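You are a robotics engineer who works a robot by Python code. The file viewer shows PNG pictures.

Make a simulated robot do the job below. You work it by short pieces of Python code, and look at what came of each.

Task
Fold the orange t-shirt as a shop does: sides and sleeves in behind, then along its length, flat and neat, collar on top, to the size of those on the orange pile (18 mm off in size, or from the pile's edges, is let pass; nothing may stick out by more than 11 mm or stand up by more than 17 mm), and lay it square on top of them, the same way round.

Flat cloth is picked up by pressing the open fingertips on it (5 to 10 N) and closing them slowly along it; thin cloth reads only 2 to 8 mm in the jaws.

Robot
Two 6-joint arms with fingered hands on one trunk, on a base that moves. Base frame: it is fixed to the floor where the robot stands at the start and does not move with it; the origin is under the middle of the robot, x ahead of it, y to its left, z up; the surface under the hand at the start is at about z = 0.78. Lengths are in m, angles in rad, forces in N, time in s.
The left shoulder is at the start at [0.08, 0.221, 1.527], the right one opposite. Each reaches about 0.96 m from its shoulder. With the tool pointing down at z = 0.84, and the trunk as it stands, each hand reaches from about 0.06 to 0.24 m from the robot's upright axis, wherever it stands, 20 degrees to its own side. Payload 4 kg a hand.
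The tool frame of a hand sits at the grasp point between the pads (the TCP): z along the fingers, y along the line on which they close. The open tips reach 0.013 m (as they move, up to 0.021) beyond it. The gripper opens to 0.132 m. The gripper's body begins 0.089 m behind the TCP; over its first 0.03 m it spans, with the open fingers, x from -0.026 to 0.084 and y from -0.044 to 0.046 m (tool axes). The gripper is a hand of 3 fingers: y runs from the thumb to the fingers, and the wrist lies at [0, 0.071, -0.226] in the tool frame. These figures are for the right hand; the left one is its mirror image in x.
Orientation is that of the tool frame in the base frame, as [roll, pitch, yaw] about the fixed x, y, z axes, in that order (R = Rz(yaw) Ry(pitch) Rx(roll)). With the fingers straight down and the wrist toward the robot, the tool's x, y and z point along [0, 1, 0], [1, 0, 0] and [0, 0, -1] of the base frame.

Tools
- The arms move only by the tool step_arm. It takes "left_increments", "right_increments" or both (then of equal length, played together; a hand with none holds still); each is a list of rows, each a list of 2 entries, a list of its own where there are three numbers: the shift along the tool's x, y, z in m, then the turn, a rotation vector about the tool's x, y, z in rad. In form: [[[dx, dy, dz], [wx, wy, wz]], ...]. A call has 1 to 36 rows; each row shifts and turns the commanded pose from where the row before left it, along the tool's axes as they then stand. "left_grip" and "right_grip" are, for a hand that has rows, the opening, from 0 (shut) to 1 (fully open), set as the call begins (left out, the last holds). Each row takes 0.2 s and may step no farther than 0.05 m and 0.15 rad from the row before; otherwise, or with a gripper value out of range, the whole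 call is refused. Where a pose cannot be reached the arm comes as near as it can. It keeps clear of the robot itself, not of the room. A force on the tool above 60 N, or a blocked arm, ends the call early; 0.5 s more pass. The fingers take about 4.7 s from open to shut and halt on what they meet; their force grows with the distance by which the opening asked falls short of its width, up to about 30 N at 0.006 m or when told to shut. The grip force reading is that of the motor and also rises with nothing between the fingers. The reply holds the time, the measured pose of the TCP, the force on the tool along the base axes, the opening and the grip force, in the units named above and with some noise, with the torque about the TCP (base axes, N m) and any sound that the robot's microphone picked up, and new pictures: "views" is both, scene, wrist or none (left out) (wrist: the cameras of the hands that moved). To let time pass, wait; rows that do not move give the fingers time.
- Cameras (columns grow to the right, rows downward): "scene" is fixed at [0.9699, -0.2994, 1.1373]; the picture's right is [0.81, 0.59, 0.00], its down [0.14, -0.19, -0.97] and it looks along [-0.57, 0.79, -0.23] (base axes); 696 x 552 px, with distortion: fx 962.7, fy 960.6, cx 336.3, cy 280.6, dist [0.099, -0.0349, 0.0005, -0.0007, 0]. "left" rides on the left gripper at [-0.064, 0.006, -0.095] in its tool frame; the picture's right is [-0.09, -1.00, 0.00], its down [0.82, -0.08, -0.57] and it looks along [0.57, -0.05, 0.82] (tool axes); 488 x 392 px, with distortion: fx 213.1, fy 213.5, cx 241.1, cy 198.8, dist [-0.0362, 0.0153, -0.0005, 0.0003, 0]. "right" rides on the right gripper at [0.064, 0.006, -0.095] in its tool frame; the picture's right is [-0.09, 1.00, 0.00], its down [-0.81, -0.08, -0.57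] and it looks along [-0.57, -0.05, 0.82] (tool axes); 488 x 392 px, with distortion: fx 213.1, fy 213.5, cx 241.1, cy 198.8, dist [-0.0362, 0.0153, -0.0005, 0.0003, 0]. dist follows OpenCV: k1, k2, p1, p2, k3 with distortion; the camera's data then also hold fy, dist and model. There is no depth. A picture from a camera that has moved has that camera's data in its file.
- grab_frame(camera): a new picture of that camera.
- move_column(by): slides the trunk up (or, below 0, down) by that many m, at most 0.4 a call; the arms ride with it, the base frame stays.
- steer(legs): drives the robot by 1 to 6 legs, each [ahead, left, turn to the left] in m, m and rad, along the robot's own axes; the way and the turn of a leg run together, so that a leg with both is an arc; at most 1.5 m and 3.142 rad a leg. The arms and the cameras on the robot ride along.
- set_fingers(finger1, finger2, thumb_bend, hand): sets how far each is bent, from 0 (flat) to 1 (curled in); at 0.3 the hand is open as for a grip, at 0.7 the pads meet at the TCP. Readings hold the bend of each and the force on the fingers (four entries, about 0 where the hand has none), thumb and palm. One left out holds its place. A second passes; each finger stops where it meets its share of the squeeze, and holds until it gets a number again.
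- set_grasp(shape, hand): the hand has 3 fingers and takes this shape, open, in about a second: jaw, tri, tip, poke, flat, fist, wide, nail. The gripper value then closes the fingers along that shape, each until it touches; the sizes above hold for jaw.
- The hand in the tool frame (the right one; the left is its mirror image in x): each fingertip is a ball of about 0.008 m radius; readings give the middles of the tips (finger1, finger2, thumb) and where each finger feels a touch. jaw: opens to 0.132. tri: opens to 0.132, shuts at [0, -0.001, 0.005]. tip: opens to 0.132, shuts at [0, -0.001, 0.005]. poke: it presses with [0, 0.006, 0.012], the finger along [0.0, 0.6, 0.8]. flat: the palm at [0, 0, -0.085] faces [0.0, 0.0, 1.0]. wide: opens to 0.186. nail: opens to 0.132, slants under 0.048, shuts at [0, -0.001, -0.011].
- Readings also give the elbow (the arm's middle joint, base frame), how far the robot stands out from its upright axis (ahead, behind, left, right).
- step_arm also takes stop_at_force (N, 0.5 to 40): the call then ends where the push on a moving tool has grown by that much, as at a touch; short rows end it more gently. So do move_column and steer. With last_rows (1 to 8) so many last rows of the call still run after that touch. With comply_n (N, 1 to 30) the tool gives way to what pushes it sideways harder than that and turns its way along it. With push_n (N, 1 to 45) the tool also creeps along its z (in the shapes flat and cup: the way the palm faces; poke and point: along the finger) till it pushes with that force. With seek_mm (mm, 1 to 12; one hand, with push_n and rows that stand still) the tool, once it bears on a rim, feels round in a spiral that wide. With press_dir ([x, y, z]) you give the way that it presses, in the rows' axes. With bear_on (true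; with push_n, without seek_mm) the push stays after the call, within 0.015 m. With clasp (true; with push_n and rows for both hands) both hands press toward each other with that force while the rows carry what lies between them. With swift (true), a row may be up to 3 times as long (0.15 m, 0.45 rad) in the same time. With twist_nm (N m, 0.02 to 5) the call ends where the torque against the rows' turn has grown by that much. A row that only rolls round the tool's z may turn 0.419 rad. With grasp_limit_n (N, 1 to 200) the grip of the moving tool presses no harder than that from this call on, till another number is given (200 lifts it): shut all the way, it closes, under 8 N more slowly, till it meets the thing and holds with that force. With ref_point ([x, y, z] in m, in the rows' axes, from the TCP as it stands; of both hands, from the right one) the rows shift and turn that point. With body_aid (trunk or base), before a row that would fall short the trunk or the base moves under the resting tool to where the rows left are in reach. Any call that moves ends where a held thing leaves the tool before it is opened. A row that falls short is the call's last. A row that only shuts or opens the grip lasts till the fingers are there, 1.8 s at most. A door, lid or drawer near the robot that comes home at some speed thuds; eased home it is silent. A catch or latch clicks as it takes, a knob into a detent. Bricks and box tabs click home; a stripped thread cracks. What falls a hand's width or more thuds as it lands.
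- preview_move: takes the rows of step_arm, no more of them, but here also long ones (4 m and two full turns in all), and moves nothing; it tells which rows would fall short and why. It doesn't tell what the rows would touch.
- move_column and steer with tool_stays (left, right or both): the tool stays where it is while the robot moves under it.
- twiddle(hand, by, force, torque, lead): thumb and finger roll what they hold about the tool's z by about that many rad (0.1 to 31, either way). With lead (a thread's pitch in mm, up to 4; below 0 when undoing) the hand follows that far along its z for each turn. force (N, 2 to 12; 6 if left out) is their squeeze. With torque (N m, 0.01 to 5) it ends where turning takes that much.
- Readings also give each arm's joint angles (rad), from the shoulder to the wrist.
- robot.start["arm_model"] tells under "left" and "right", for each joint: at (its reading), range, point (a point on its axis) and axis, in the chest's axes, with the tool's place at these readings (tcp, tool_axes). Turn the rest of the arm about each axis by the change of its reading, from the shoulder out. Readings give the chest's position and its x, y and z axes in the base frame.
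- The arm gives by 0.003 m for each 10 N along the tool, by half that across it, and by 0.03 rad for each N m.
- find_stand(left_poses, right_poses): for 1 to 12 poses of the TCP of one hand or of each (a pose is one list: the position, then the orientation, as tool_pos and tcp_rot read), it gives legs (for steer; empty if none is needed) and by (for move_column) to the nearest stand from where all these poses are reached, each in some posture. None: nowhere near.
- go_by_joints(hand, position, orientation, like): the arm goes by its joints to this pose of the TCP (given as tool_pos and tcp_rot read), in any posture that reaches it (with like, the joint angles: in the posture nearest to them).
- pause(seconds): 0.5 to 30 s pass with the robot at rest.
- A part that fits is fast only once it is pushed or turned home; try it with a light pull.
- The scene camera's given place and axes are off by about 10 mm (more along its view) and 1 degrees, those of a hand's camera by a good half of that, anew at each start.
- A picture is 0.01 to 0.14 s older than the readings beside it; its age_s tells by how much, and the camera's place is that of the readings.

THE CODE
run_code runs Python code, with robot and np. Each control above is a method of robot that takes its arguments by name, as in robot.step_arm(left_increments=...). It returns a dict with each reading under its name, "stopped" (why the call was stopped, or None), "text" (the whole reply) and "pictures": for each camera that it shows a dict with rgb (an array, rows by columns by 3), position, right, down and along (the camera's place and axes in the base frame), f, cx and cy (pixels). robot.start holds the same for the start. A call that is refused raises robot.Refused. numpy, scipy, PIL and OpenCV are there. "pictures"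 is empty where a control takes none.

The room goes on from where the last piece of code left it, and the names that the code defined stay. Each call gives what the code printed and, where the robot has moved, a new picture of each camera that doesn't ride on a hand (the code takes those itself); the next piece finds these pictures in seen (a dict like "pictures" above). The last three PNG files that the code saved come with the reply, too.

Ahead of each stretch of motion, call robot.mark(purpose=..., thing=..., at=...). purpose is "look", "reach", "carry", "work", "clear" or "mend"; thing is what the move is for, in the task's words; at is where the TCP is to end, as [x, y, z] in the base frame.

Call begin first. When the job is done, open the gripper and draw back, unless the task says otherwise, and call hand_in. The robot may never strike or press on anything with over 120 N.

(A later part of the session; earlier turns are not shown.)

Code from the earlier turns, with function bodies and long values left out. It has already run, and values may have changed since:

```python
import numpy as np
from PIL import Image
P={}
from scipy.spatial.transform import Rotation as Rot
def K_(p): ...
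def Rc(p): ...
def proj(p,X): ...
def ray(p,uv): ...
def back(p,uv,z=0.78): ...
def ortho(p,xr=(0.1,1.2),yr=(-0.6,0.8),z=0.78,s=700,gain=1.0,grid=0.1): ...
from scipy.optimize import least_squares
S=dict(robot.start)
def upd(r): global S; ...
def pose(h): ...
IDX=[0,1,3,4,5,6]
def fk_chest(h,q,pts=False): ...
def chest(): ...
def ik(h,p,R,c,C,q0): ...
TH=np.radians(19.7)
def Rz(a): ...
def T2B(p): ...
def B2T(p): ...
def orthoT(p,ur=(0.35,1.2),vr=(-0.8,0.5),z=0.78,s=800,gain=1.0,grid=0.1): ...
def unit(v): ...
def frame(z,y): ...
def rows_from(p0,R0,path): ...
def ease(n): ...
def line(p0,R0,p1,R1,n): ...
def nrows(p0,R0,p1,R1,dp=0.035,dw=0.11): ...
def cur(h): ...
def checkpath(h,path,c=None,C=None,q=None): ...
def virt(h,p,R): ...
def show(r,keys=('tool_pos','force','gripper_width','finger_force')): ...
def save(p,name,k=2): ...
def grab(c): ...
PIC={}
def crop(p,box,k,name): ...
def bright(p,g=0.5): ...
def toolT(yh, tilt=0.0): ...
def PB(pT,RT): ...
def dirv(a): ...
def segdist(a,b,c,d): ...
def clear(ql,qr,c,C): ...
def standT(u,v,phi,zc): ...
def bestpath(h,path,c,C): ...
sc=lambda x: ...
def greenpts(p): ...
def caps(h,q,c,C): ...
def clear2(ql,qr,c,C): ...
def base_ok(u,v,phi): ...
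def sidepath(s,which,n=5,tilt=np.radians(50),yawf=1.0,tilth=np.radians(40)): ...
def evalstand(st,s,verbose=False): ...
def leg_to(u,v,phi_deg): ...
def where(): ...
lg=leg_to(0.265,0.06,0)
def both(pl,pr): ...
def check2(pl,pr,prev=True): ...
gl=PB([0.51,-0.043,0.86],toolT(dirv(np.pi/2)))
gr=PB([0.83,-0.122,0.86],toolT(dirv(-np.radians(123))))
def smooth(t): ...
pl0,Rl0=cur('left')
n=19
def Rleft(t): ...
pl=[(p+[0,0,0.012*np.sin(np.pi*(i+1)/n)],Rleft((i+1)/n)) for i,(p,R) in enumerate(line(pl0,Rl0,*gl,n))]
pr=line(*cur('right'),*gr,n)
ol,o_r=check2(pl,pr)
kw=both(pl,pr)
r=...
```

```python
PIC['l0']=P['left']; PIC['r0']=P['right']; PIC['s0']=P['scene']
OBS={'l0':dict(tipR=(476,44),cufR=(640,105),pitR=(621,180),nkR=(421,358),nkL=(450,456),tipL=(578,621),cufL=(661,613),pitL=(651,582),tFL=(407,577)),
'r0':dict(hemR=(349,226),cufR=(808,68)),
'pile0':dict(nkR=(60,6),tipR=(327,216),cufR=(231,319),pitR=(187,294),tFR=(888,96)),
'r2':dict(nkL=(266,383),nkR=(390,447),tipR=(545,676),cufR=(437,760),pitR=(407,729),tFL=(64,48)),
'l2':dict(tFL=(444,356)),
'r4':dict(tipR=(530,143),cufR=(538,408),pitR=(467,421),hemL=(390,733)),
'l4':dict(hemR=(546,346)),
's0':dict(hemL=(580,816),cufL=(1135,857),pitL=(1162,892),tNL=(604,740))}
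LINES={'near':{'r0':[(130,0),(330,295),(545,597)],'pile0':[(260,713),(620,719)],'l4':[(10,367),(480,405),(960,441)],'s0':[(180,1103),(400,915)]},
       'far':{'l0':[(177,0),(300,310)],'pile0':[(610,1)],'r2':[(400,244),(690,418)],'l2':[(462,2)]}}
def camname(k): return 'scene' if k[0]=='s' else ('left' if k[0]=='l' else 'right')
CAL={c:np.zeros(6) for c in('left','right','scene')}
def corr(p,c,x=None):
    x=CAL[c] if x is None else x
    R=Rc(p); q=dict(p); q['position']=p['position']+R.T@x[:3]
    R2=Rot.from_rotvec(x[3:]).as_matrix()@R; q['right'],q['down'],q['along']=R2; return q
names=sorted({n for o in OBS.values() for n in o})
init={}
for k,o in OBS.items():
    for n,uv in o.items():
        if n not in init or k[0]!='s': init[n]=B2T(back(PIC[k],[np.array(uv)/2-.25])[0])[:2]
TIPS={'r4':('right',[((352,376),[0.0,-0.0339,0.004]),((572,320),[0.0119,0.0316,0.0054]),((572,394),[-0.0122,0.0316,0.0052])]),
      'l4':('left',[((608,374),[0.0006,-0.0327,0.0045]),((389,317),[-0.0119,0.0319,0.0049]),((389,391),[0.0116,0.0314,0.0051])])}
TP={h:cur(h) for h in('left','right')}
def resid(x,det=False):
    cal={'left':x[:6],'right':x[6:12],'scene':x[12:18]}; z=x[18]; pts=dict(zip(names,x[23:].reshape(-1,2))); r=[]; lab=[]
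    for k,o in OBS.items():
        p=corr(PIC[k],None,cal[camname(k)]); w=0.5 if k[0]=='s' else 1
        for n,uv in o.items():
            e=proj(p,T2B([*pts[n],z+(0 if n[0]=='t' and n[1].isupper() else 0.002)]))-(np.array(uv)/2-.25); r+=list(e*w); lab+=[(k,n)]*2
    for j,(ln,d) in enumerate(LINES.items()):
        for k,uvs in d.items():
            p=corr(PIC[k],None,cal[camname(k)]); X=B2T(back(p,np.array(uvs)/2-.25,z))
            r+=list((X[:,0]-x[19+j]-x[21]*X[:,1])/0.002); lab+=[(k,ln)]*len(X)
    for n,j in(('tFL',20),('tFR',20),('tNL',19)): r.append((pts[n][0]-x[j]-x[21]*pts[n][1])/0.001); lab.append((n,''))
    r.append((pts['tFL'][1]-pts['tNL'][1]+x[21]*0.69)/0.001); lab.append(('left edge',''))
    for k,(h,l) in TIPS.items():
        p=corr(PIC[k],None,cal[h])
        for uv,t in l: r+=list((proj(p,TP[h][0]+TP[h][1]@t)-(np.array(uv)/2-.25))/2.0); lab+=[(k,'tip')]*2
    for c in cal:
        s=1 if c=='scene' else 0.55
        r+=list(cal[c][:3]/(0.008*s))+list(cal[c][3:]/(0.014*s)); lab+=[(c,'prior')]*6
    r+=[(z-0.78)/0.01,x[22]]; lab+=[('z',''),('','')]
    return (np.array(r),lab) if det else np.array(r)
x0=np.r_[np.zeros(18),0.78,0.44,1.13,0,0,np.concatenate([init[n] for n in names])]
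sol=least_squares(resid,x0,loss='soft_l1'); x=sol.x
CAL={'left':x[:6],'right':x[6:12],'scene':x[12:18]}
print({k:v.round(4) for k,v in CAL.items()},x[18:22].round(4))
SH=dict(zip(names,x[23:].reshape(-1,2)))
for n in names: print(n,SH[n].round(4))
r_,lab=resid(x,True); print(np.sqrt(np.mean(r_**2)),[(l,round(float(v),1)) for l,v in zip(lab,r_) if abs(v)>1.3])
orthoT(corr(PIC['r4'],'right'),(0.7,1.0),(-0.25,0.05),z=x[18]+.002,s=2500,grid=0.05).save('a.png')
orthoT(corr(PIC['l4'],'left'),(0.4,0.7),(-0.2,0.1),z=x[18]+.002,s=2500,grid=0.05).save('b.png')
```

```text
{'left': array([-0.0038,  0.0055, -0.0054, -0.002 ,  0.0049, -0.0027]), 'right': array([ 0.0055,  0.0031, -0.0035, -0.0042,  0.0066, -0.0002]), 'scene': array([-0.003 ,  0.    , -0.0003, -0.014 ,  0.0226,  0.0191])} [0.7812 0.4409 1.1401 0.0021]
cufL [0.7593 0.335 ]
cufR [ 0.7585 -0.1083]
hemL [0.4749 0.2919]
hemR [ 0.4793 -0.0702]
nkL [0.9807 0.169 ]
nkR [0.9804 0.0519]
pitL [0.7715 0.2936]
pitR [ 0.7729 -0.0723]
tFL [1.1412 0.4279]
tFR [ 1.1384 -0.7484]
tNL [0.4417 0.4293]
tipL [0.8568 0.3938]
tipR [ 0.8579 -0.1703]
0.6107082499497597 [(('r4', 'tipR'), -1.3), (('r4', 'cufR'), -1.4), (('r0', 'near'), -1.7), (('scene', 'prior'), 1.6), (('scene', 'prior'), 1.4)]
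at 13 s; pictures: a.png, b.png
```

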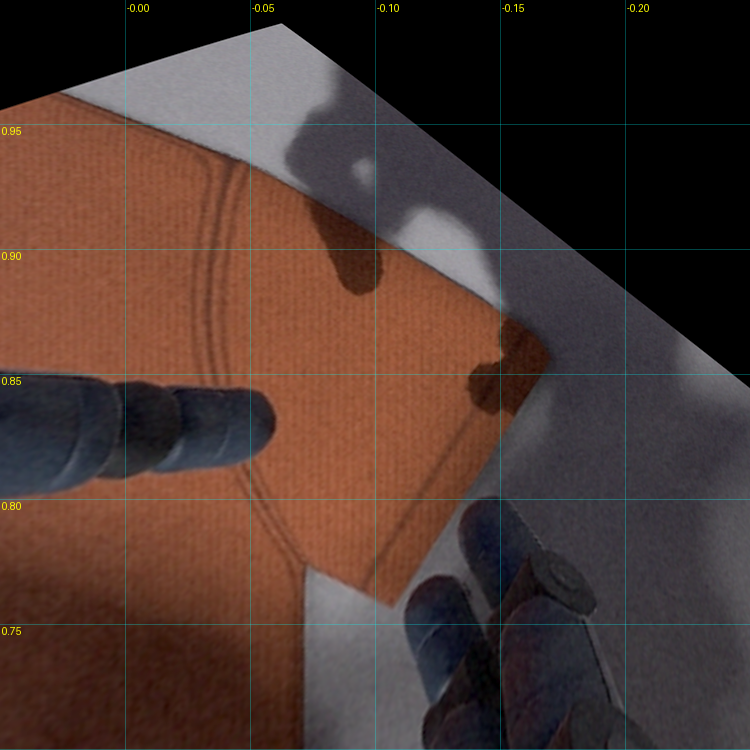

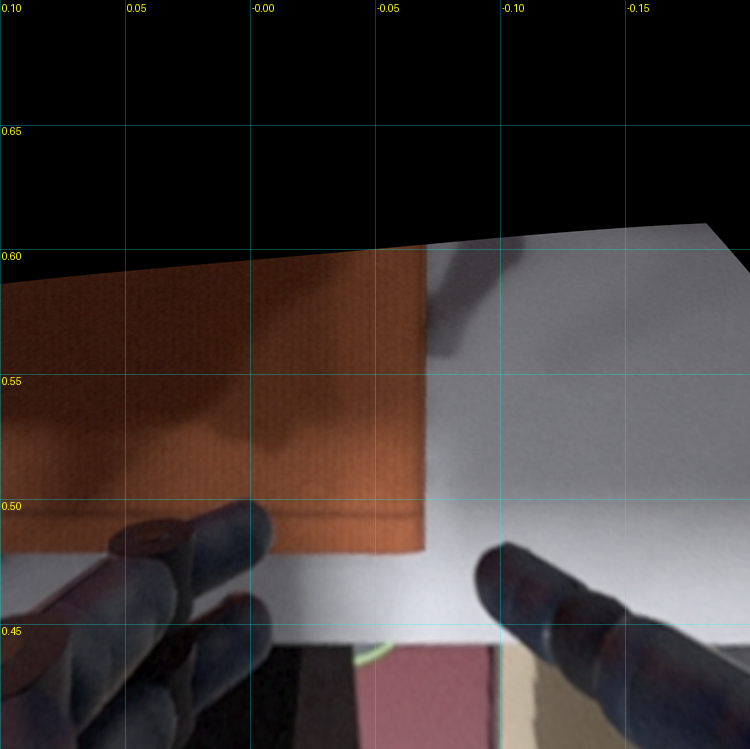

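```python
pa,pb,pc=corr(PIC['r0'],'right'),corr(PIC['pile0'],'right'),corr(PIC['r2'],'right')
for z in(0.805,0.81,0.815):
    print(z,np.round(B2T(back(pa,[[465,215],[460.5,282],[465,250]],z))[:,:2],3).tolist())
    print('   ',np.round(B2T(back(pb,[[289,144],[395,153],[398,67],[298,42],[283,65],[278,120]],z))[:,:2],3).tolist())
z=0.811
ims=[orthoT(p,(0.78,1.1),(-0.68,-0.32),z=z,s=2000,grid=0.05) for p in(pa,pb,pc)]
for i,n in enumerate('abc'): ims[i].save(n+'.png')
```

```text
0.805 [[0.833, -0.408], [0.848, -0.623], [0.844, -0.508]]
    [[0.833, -0.395], [0.859, -0.62], [1.038, -0.608], [1.027, -0.388], [0.975, -0.365], [0.872, -0.369]]
0.81 [[0.828, -0.401], [0.843, -0.612], [0.839, -0.499]]
    [[0.831, -0.393], [0.857, -0.615], [1.033, -0.604], [1.022, -0.386], [0.971, -0.363], [0.869, -0.367]]
0.815 [[0.824, -0.395], [0.839, -0.602], [0.835, -0.491]]
    [[0.829, -0.391], [0.855, -0.61], [1.028, -0.599], [1.017, -0.384], [0.967, -0.362], [0.867, -0.366]]
at 13 s; pictures: a.png, b.png, c.png
```

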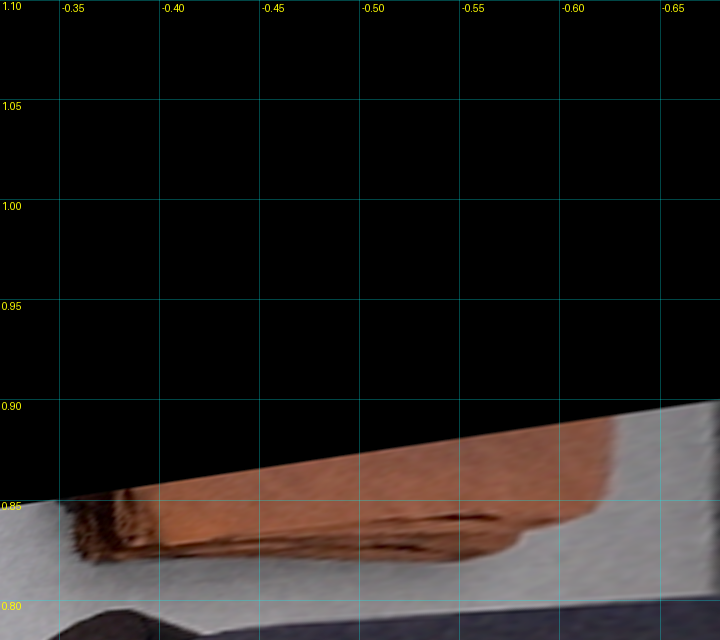

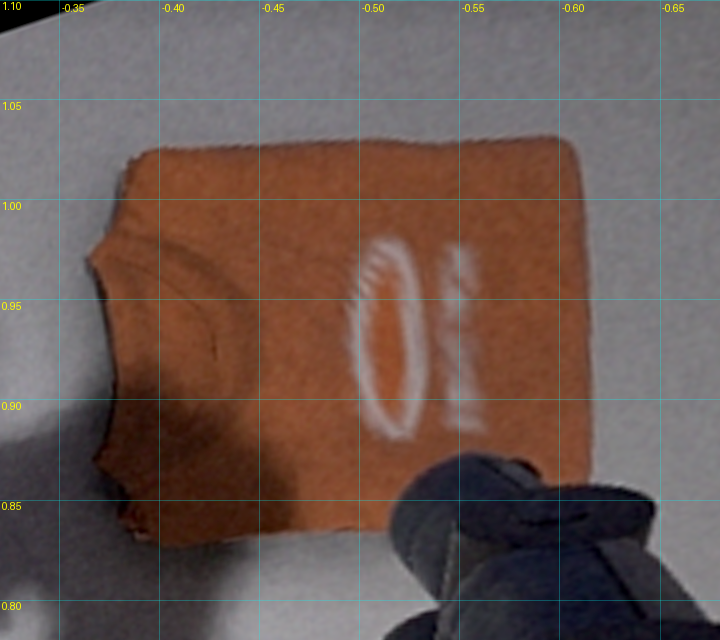

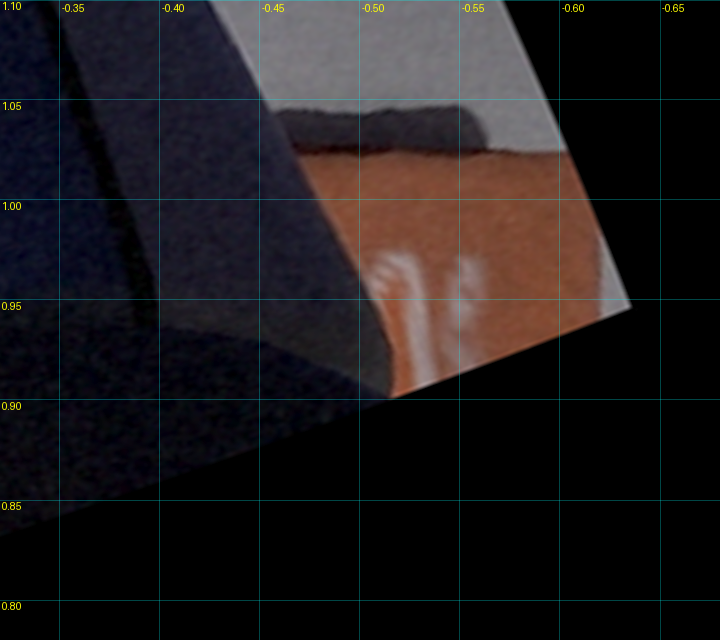

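```python
ZT=0.781; VC=0.111; A=0.096
def go(gl=None,gr=None,n=None,dp=0.03,dw=0.1,**kw):
    if n is None: n=max(nrows(*cur(h),*g,dp=dp,dw=dw) for h,g in(('left',gl),('right',gr)) if g is not None)
    pl=line(*cur('left'),*gl,n) if gl is not None else None
    pr=line(*cur('right'),*gr,n) if gr is not None else None
    r=upd(robot.step_arm(**both(pl,pr),**kw)); show(r); return r
Z0=[[0,0,0],[0,0,0]]
OP=0.034
nS=dirv(-np.radians(122)); cp=np.r_[SH['cufR']+0.55*(SH['tipR']-SH['cufR']),0]
pS=cp-nS*(0.004+OP/2+0.0085); pS[2]=ZT+0.018
pH=np.array([0.509,-0.0703+0.004+OP/2+0.0085,ZT+0.018])
gl=PB(pH,toolT(dirv(np.pi/2))); gr=PB(pS,toolT(nS))
robot.mark(purpose='reach',thing='right sleeve and hem of the orange t-shirt',at=gr[0].tolist())
r=go(gl,gr,n=5,left_grip=OP/0.132,right_grip=OP/0.132)
r=upd(robot.step_arm(left_increments=[Z0]*6,right_increments=[Z0]*6,push_n=7)); show(r)
for h in('left','right'): print(r[h+'_fingertips'],r[h+'_finger forces'],r[h+'_tcp_rot'])
PIC['r5']=grab('right'); PIC['l5']=grab('left'); save(PIC['r5'],'a.png'); save(PIC['l5'],'b.png')
print(r['text'])
```

```text
t 15.3 stopped None
  left T [0.5093, -0.041, 0.7988] {'force': [-0.2, 0.1, 1.1], 'gripper_width': 0.0331, 'finger_force': 0.0}
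  right T [0.8282, -0.1173, 0.7986] {'force': [0.7, 0.0, 0.1], 'gripper_width': 0.0337, 'finger_force': 0.1}
t 17.2 stopped None
  left T [0.509, -0.0409, 0.7952] {'force': [0.6, 0.7, 7.4], 'gripper_width': 0.0342, 'finger_force': 0.0}
  right T [0.8301, -0.1163, 0.7959] {'force': [-1.9, 0.3, 7.3], 'gripper_width': 0.0335, 'finger_force': 0.0}
[[-0.012, 0.0251, 0.0052], [0.0115, 0.0251, 0.0055], [0.0007, -0.0261, 0.0039]] [0.0, 0.0, 0.0, 0.0, 0.1, 0.0] [-3.142, -0.002, -2.803]
[[0.0117, 0.0251, 0.0052], [-0.0123, 0.0249, 0.0045], [0.0005, -0.0259, 0.0039]] [0.0, 0.0, 0.0, 0.0, 0.0, 0.0] [3.14, 0.002, -0.218]
t: 17.2
left_tool_pos: [0.493, 0.1331, 0.7952]
left_tcp_rot: [-3.142, -0.002, -2.803]
left_force: [0.6, 0.7, 7.4]
left_mean force: [-0.54, 0.46, 4.43]
left_wrist_torque: [0.17, 0.08, 0.04]
left_gripper_width: 0.0342
left_finger_force: 0.0
left_shape: jaw
left_bend: [0.6, 0.6, 0.6]
left_finger forces: [0.0, 0.0, 0.0, 0.0, 0.1, 0.0]
left_fingertips: [[-0.012, 0.0251, 0.0052], [0.0115, 0.0251, 0.0055], [0.0007, -0.0261, 0.0039]]
left_joint angles: [-0.991, -0.208, 0.0, 1.812, 0.428, -1.038, 2.443]
left_elbow: [0.195, 0.406, 1.047]
right_tool_pos: [0.8207, 0.1703, 0.7959]
right_tcp_rot: [3.14, 0.002, -0.218]
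right_force: [-1.9, 0.3, 7.3]
right_mean force: [-1.29, 0.15, 5.69]
right_wrist_torque: [-0.16, -0.02, -0.02]
right_gripper_width: 0.0335
right_finger_force: 0.0
right_shape: jaw
right_bend: [0.6, 0.6, 0.6]
right_finger forces: [0.0, 0.0, 0.0, 0.0, 0.0, 0.0]
right_fingertips: [[0.0117, 0.0251, 0.0052], [-0.0123, 0.0249, 0.0045], [0.0005, -0.0259, 0.0039]]
right_joint angles: [0.042, 0.187, 0.0, 1.382, 0.628, -1.243, 1.986]
right_elbow: [0.479, -0.001, 1.061]
left joints allow a turn about the tool's z of: [1.571, -0.349]
right joints allow a turn about the tool's z of: [0.698, -1.571]
trunk travel left (down, up): [-0.674, 0.166]
robot x, y, heading: [0.2297, 0.1484, 0.347]
stands out: [0.64, 0.29, 0.32, 0.3]
chest position: [0.2278, 0.1474, 1.4219]
chest axes: [[0.9406, 0.3396, -0.0006], [-0.3396, 0.9406, 0.0], [0.0005, 0.0002, 1.0]]
at 17 s; pictures: scene, a.png, b.png
```

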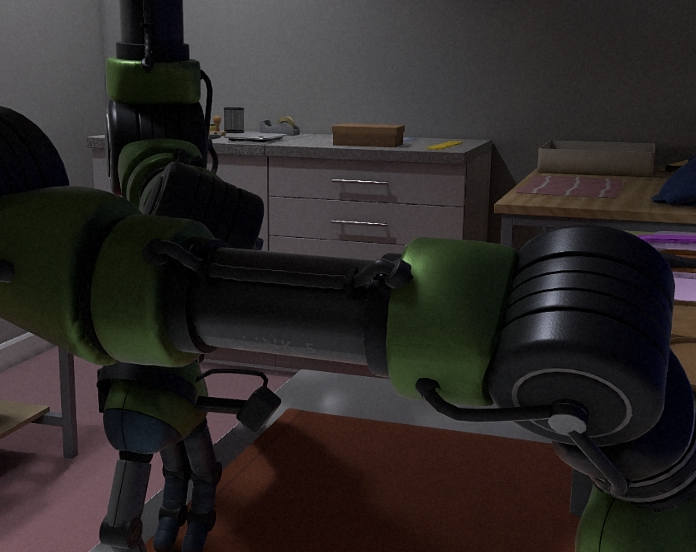

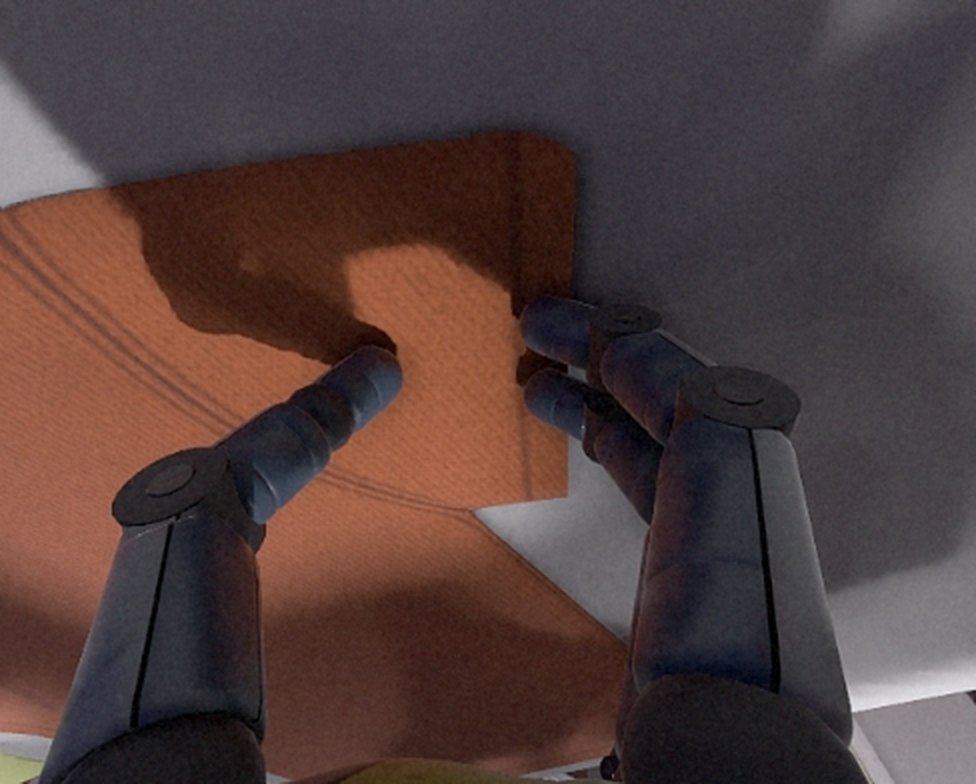

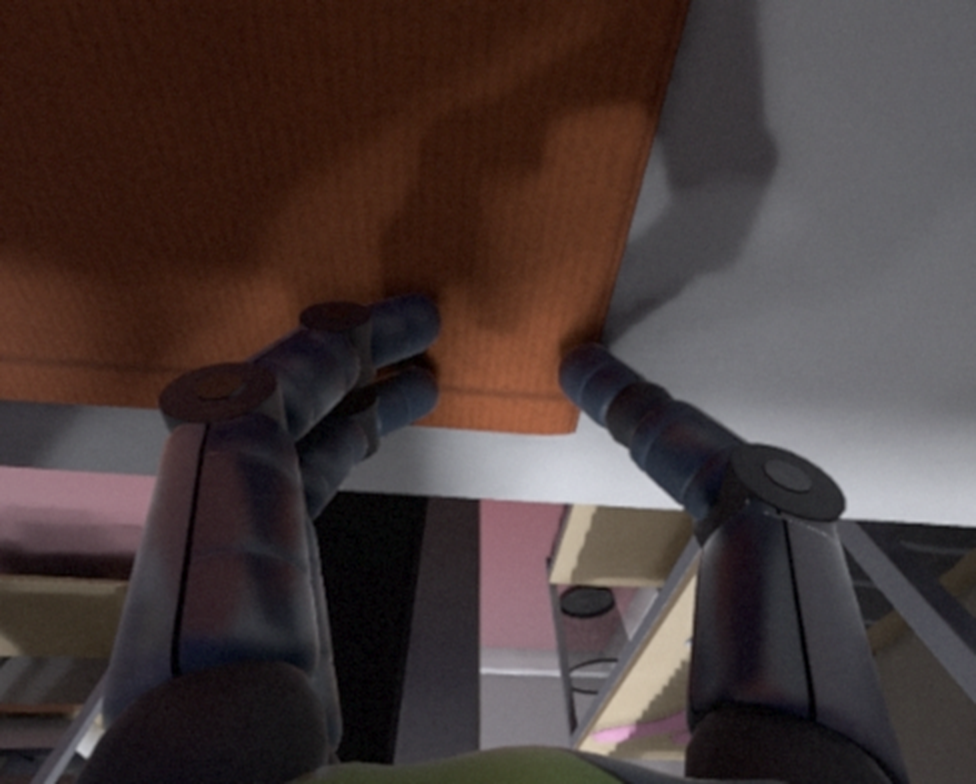

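```python
robot.mark(purpose='work',thing='pinch the right edge of the orange t-shirt',at=T2B(pS-nS*0.016).tolist())
def pinchrows(sy,d=0.016,n=6,m=3): return [[[0,sy*d/n,0],[0,0,0]]]*n+[Z0]*m
r=upd(robot.step_arm(left_increments=pinchrows(+1),right_increments=pinchrows(-1),left_grip=0,right_grip=0,push_n=7)); show(r)
for h in('left','right'): print(r[h+'_fingertips'],r[h+'_finger forces'],r[h+'_tcp_rot'])
def snap(tag):
    PIC['r'+tag]=grab('right'); PIC['l'+tag]=grab('left'); save(PIC['r'+tag],'a.png'); save(PIC['l'+tag],'b.png')
snap('6')
```

```text
t 19.6 stopped None
  left T [0.5098, -0.0251, 0.795] {'force': [0.0, 0.2, 6.3], 'gripper_width': 0.0, 'finger_force': 29.8}
  right T [0.8385, -0.1023, 0.7954] {'force': [-0.1, -0.6, 5.1], 'gripper_width': 0.0, 'finger_force': 29.7}
[[-0.0124, 0.0039, 0.0046], [0.0123, 0.0035, 0.0051], [0.0004, -0.0087, 0.0046]] [0.1, 0.0, 0.0, 0.0, 0.0, 0.1] [-3.14, 0.0, -2.801]
[[0.0119, 0.004, 0.0048], [-0.0124, 0.0042, 0.005], [-0.0005, -0.0082, 0.0043]] [0.1, 0.0, 0.0, 0.0, 0.1, 0.0] [-3.142, 0.0, -0.218]
at 20 s; pictures: scene, a.png, b.png
```

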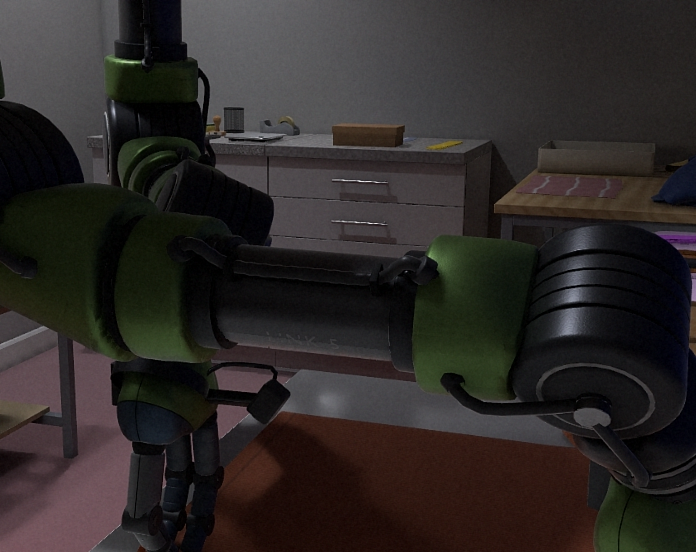

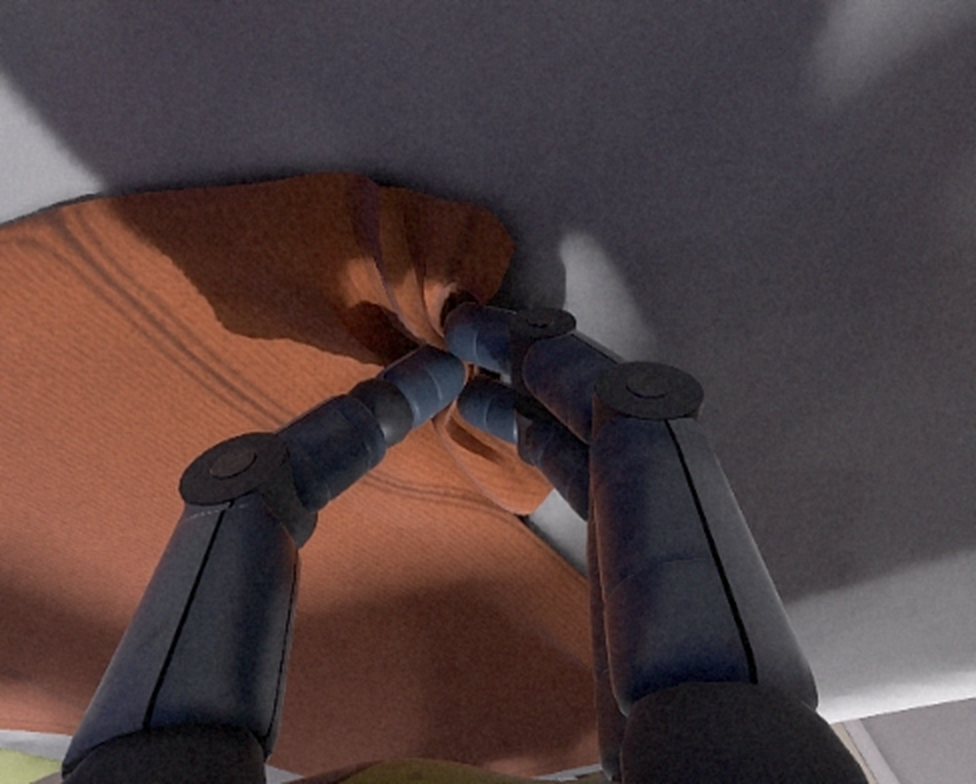

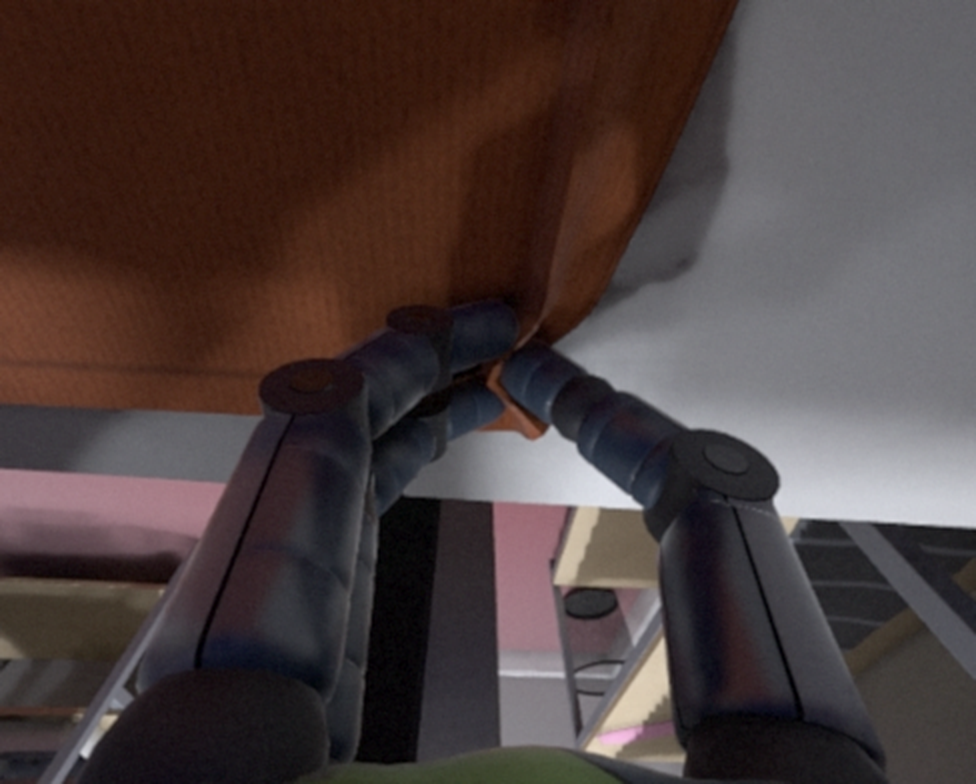

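```python
PIC['s6']=grab('scene')
sc_=lambda uv: B2T(back(corr(P['scene'],'scene'),uv,ZT+.002))[:,:2].round(4)
print(sc_([[290,408],[283,412]]))
def arc(p0,p1,H,Rf,n,k=0.5):
    out=[]
    for t in np.arange(1,n+1)/n:
        s=k*t+(1-k)*(1-np.cos(np.pi*t))/2
        p=np.array(p0)+(np.array(p1)-p0)*s; p[2]+=H*np.sin(np.pi*t)
        out.append(PB(p,Rf(s)))
    return out
pl0=B2T(cur('left')[0]); pr0=B2T(cur('right')[0]); N=18
FL=arc(pl0,[0.5098,0.053,0.808],0.028,lambda s:toolT(dirv(np.pi/2),-np.radians(35)*s),N)
FR=arc(pr0,[0.835,0.132,0.810],0.08,lambda s:toolT(dirv(-np.radians(122-60*s)),np.radians(45)*s),N)
check2(FL,FR)
robot.mark(purpose='work',thing='fold the right side and sleeve of the orange t-shirt in',at=FR[-1][0].tolist())
r=upd(robot.step_arm(**both(FL[:7],FR[:7]))); show(r)
snap('7')
```

```text
[[0.4761 0.2943]
 [0.4734 0.2807]]
err 0.0 0.0 margin 0.57 0.38 clear [0.1  0.1  0.1  0.11 0.11 0.11 0.11 0.11 0.11 0.12 0.12 0.12 0.13 0.13 0.13 0.14 0.14 0.15]
end q [-0.24 -0.5   1.81  1.37 -1.28  1.38] [-0.72  0.74  0.49 -0.09 -1.25  1.83]
every row is in reach
left fingertips at the last pose, as now bent (base frame): [[0.472, 0.227, 0.799], [0.45, 0.218, 0.8], [0.465, 0.213, 0.808]]
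right fingertips at the last pose, as now bent (base frame): [[0.754, 0.41, 0.807], [0.738, 0.391, 0.808], [0.739, 0.407, 0.8]]
t 22.3 stopped None
  left T [0.5093, 0.0043, 0.8242] {'force': [0.0, 0.3, 1.0], 'gripper_width': 0.0, 'finger_force': 30.1}
  right T [0.8364, -0.0185, 0.8734] {'force': [1.2, -0.4, -0.8], 'gripper_width': 0.0, 'finger_force': 30.1}
at 23 s; pictures: scene, a.png, b.png
```

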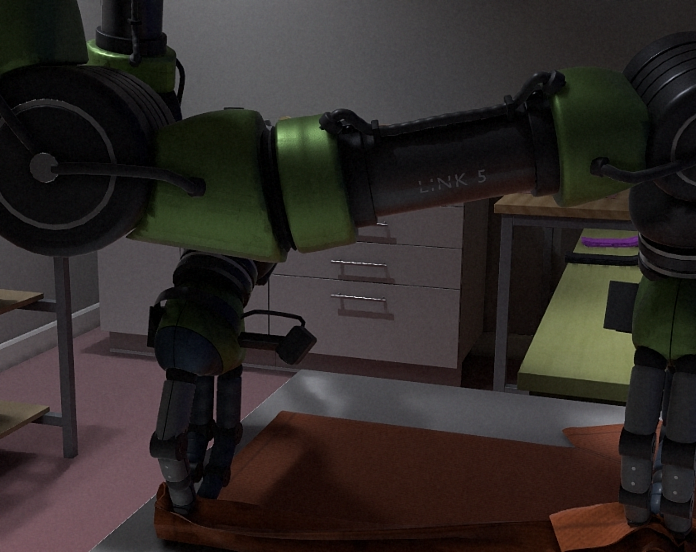

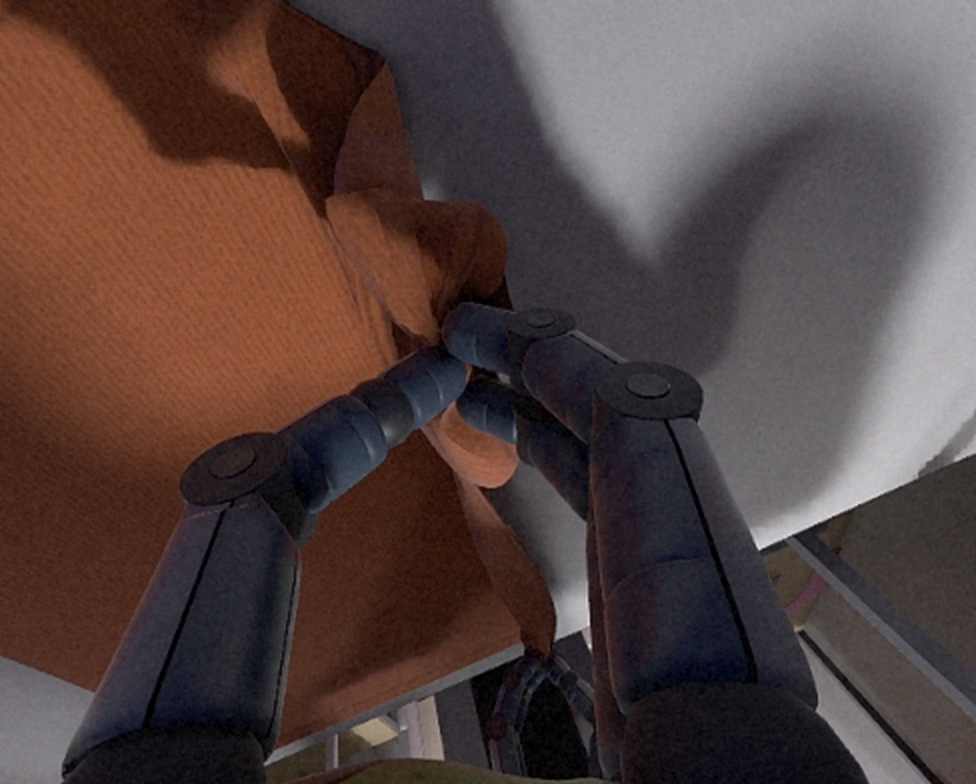

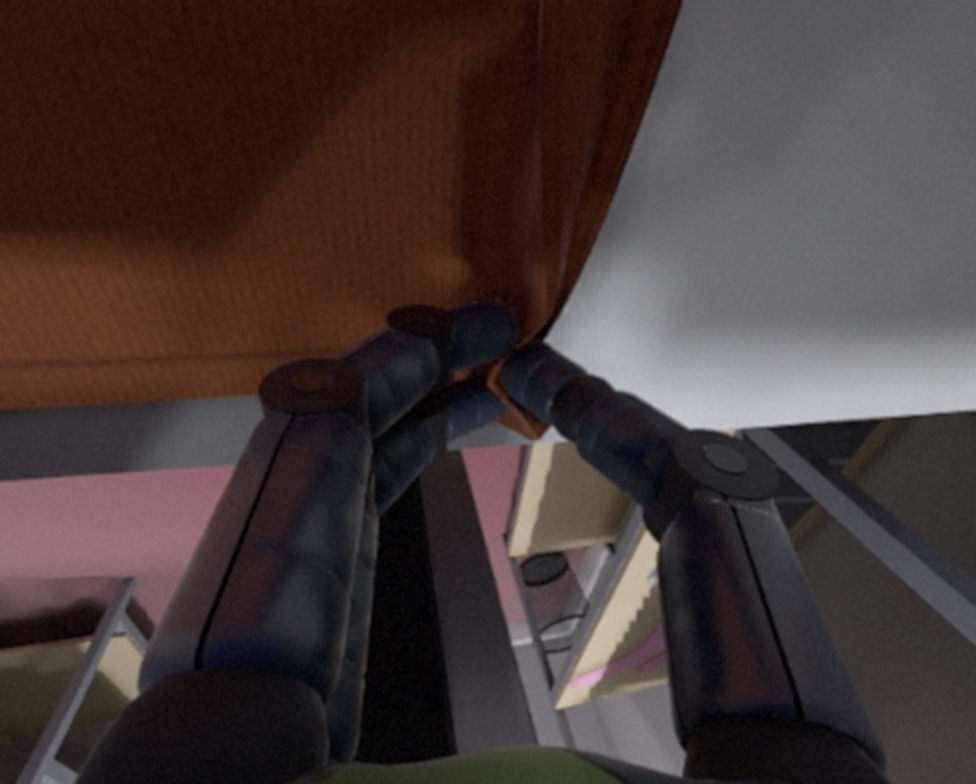

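```python
PIC['s7']=grab('scene')
a=orthoT(corr(PIC['s0'],'scene'),(0.42,0.92),(-0.05,0.45),z=ZT+.002,s=1500,grid=0.05,gain=1.2)
b=orthoT(corr(PIC['s7'],'scene'),(0.42,0.92),(-0.05,0.45),z=ZT+.002,s=1500,grid=0.05,gain=1.6)
def hcat(ims):
    W=sum(i.width for i in ims); H=max(i.height for i in ims); o=Image.new('RGB',(W,H)); x=0
    for i in ims: o.paste(i,(x,0)); x+=i.width
    return o
hcat([a,b]).save('a.png')
crop(bright(PIC['s7'],0.8),(140,390,696,552),3,'b.png')
```

```text
at 23 s; pictures: a.png, b.png
```

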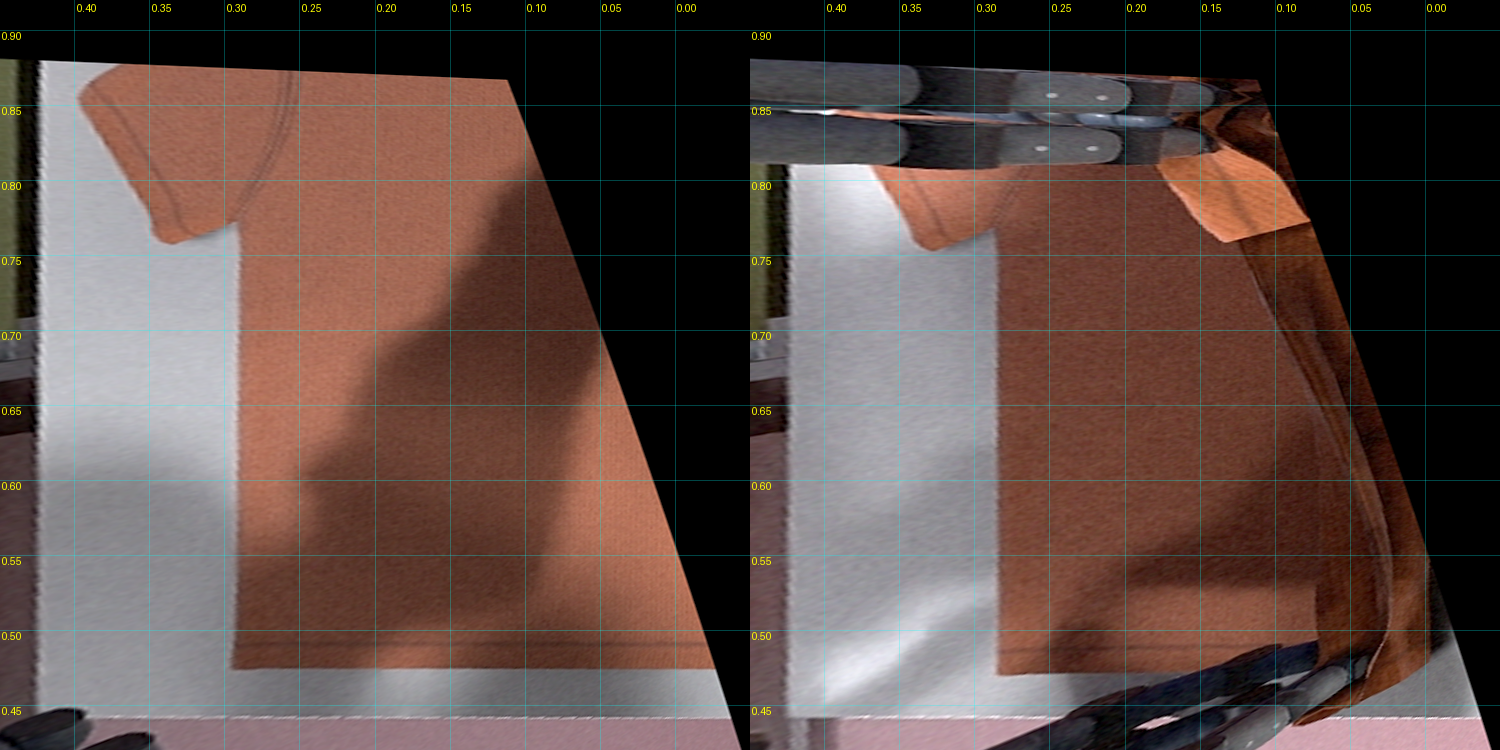

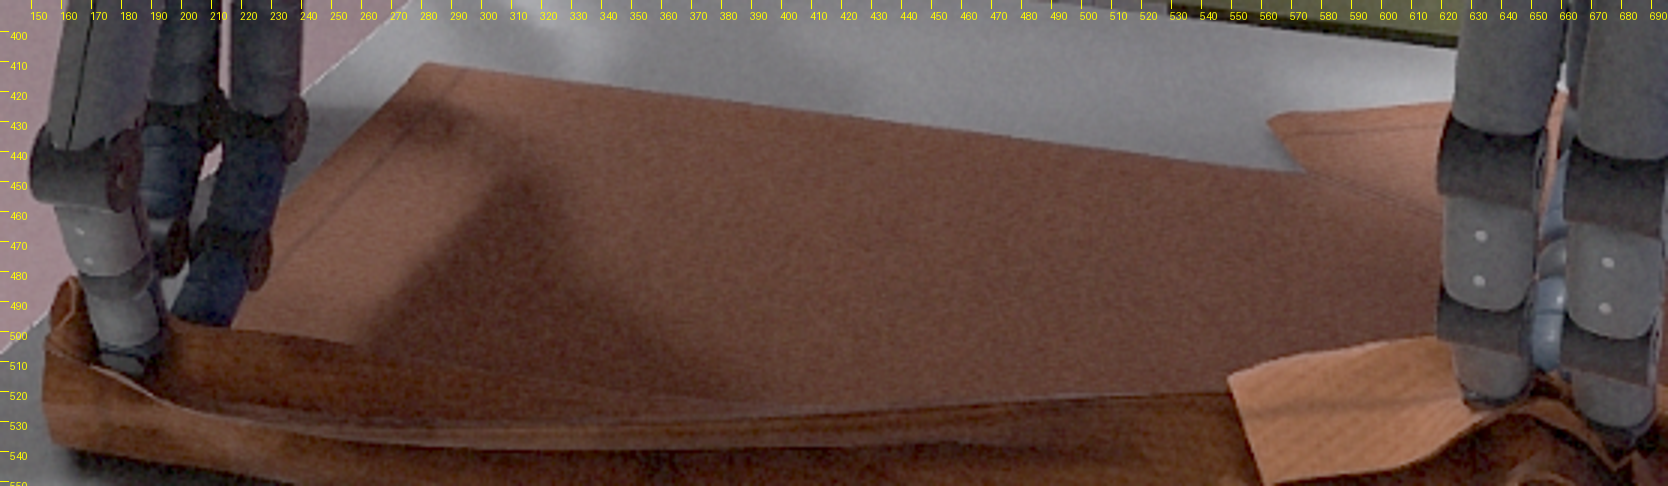

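```python
def shiftpath(path,dT):
    n=len(path); return [(p+T2B(dT)*smooth((i+1)/n),R) for i,(p,R) in enumerate(path)]
FL2=shiftpath(FL[7:],[-0.002,-0.009,0]); FR2=shiftpath(FR[7:],[-0.004,-0.004,0])
robot.mark(purpose='work',thing='fold the right side and sleeve of the orange t-shirt in',at=FR2[-1][0].tolist())
r=upd(robot.step_arm(**both(FL2,FR2))); show(r)
snap('8'); PIC['s8']=grab('scene'); crop(bright(PIC['s8'],0.8),(140,350,696,552),3,'c.png')
```

```text
t 26.2 stopped None
  left T [0.5077, 0.0435, 0.8078] {'force': [-0.8, -0.1, 1.6], 'gripper_width': 0.0, 'finger_force': 30.1}
  right T [0.8318, 0.1275, 0.8091] {'force': [-0.5, 0.7, 0.0], 'gripper_width': 0.0, 'finger_force': 30.4}
at 26 s; pictures: scene, a.png, b.png, c.png
```

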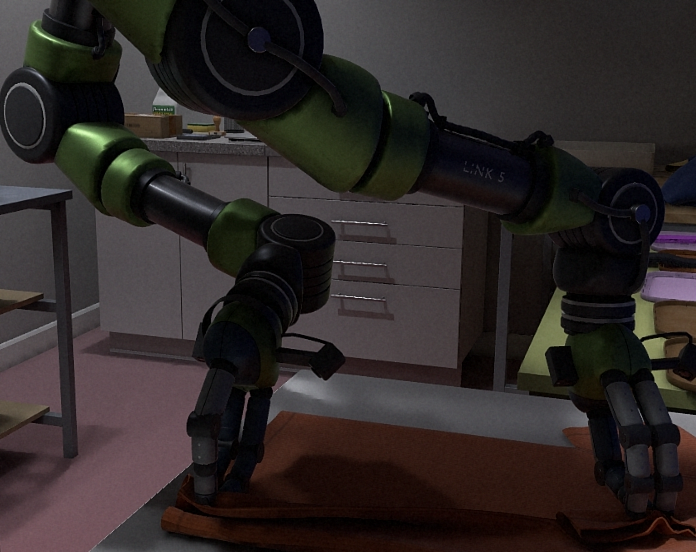

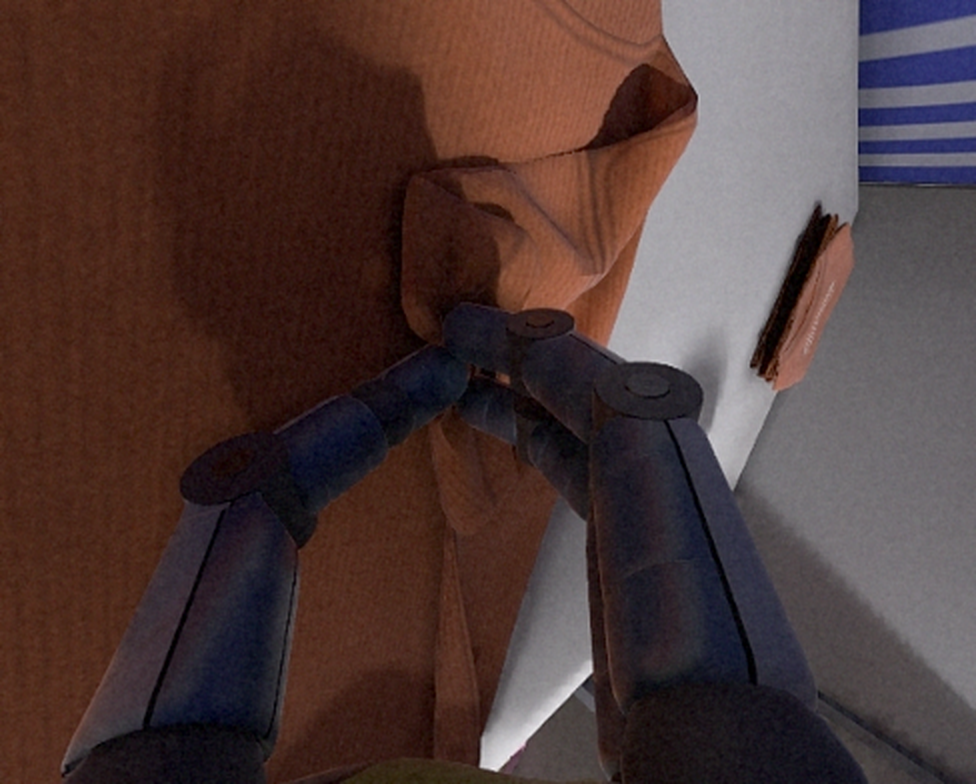

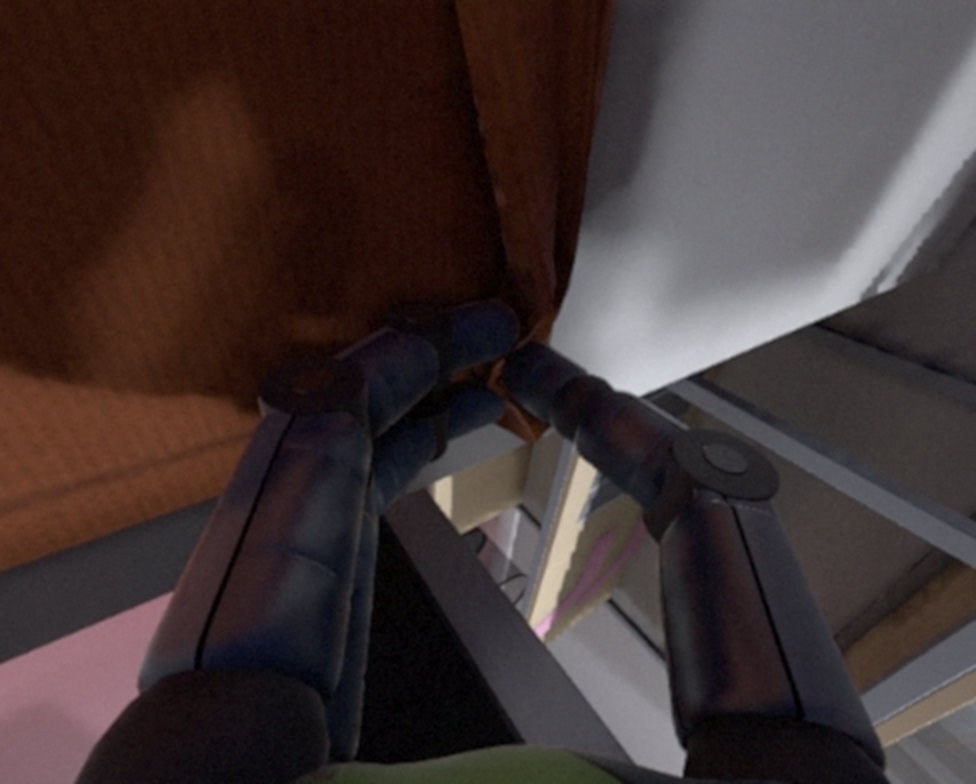

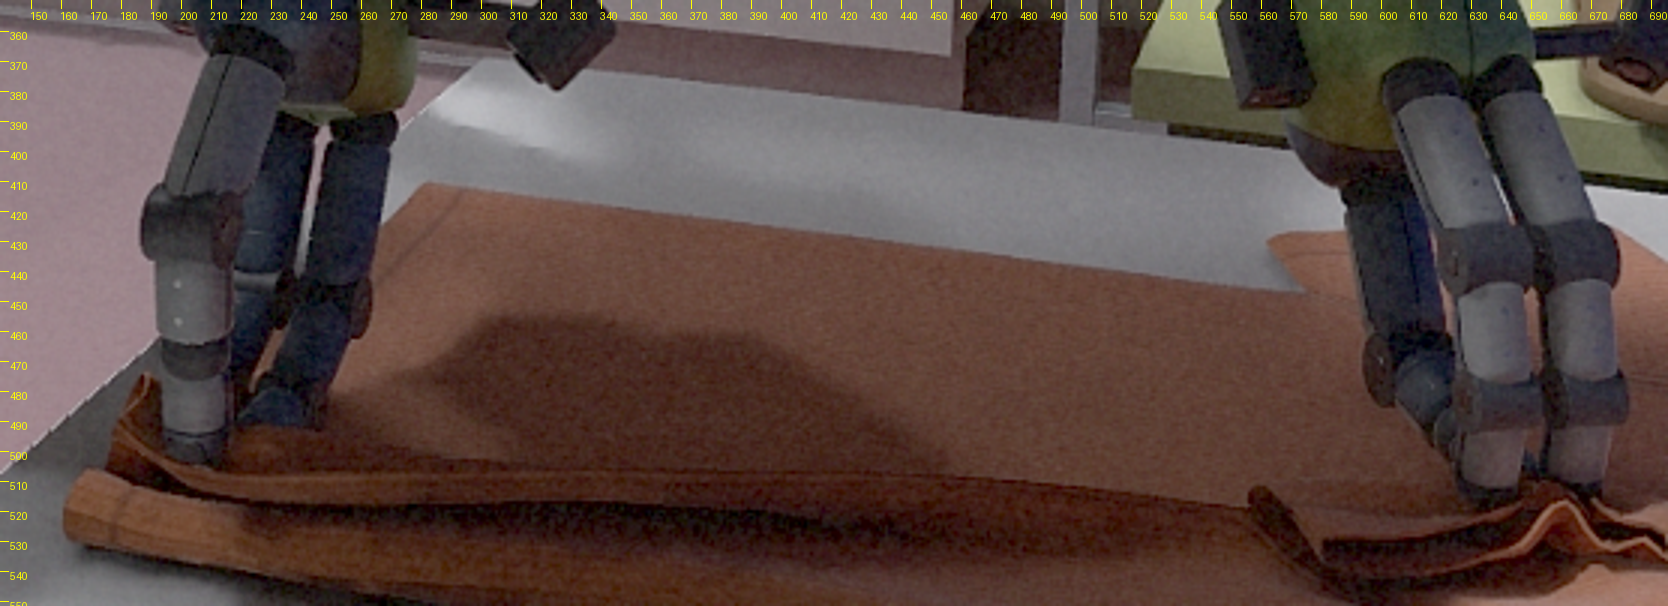

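```python
def oT(k,ur,vr,z=ZT+.004,s=1500,gain=1.3,grid=0.05): return orthoT(corr(PIC[k],camname(k)),ur,vr,z=z,s=s,grid=grid,gain=gain)
hcat([oT('r8',(0.44,1.02),(-0.08,0.25)),oT('l8',(0.44,1.02),(-0.08,0.25)),oT('s8',(0.44,1.02),(-0.08,0.25))]).save('a.png')
print(B2T(PIC['r8']['position']),B2T(PIC['l8']['position']))
```

```text
[0.85799787 0.21293602 0.8815    ] [0.57187521 0.10294914 0.8827    ]
at 26 s; pictures: a.png
```

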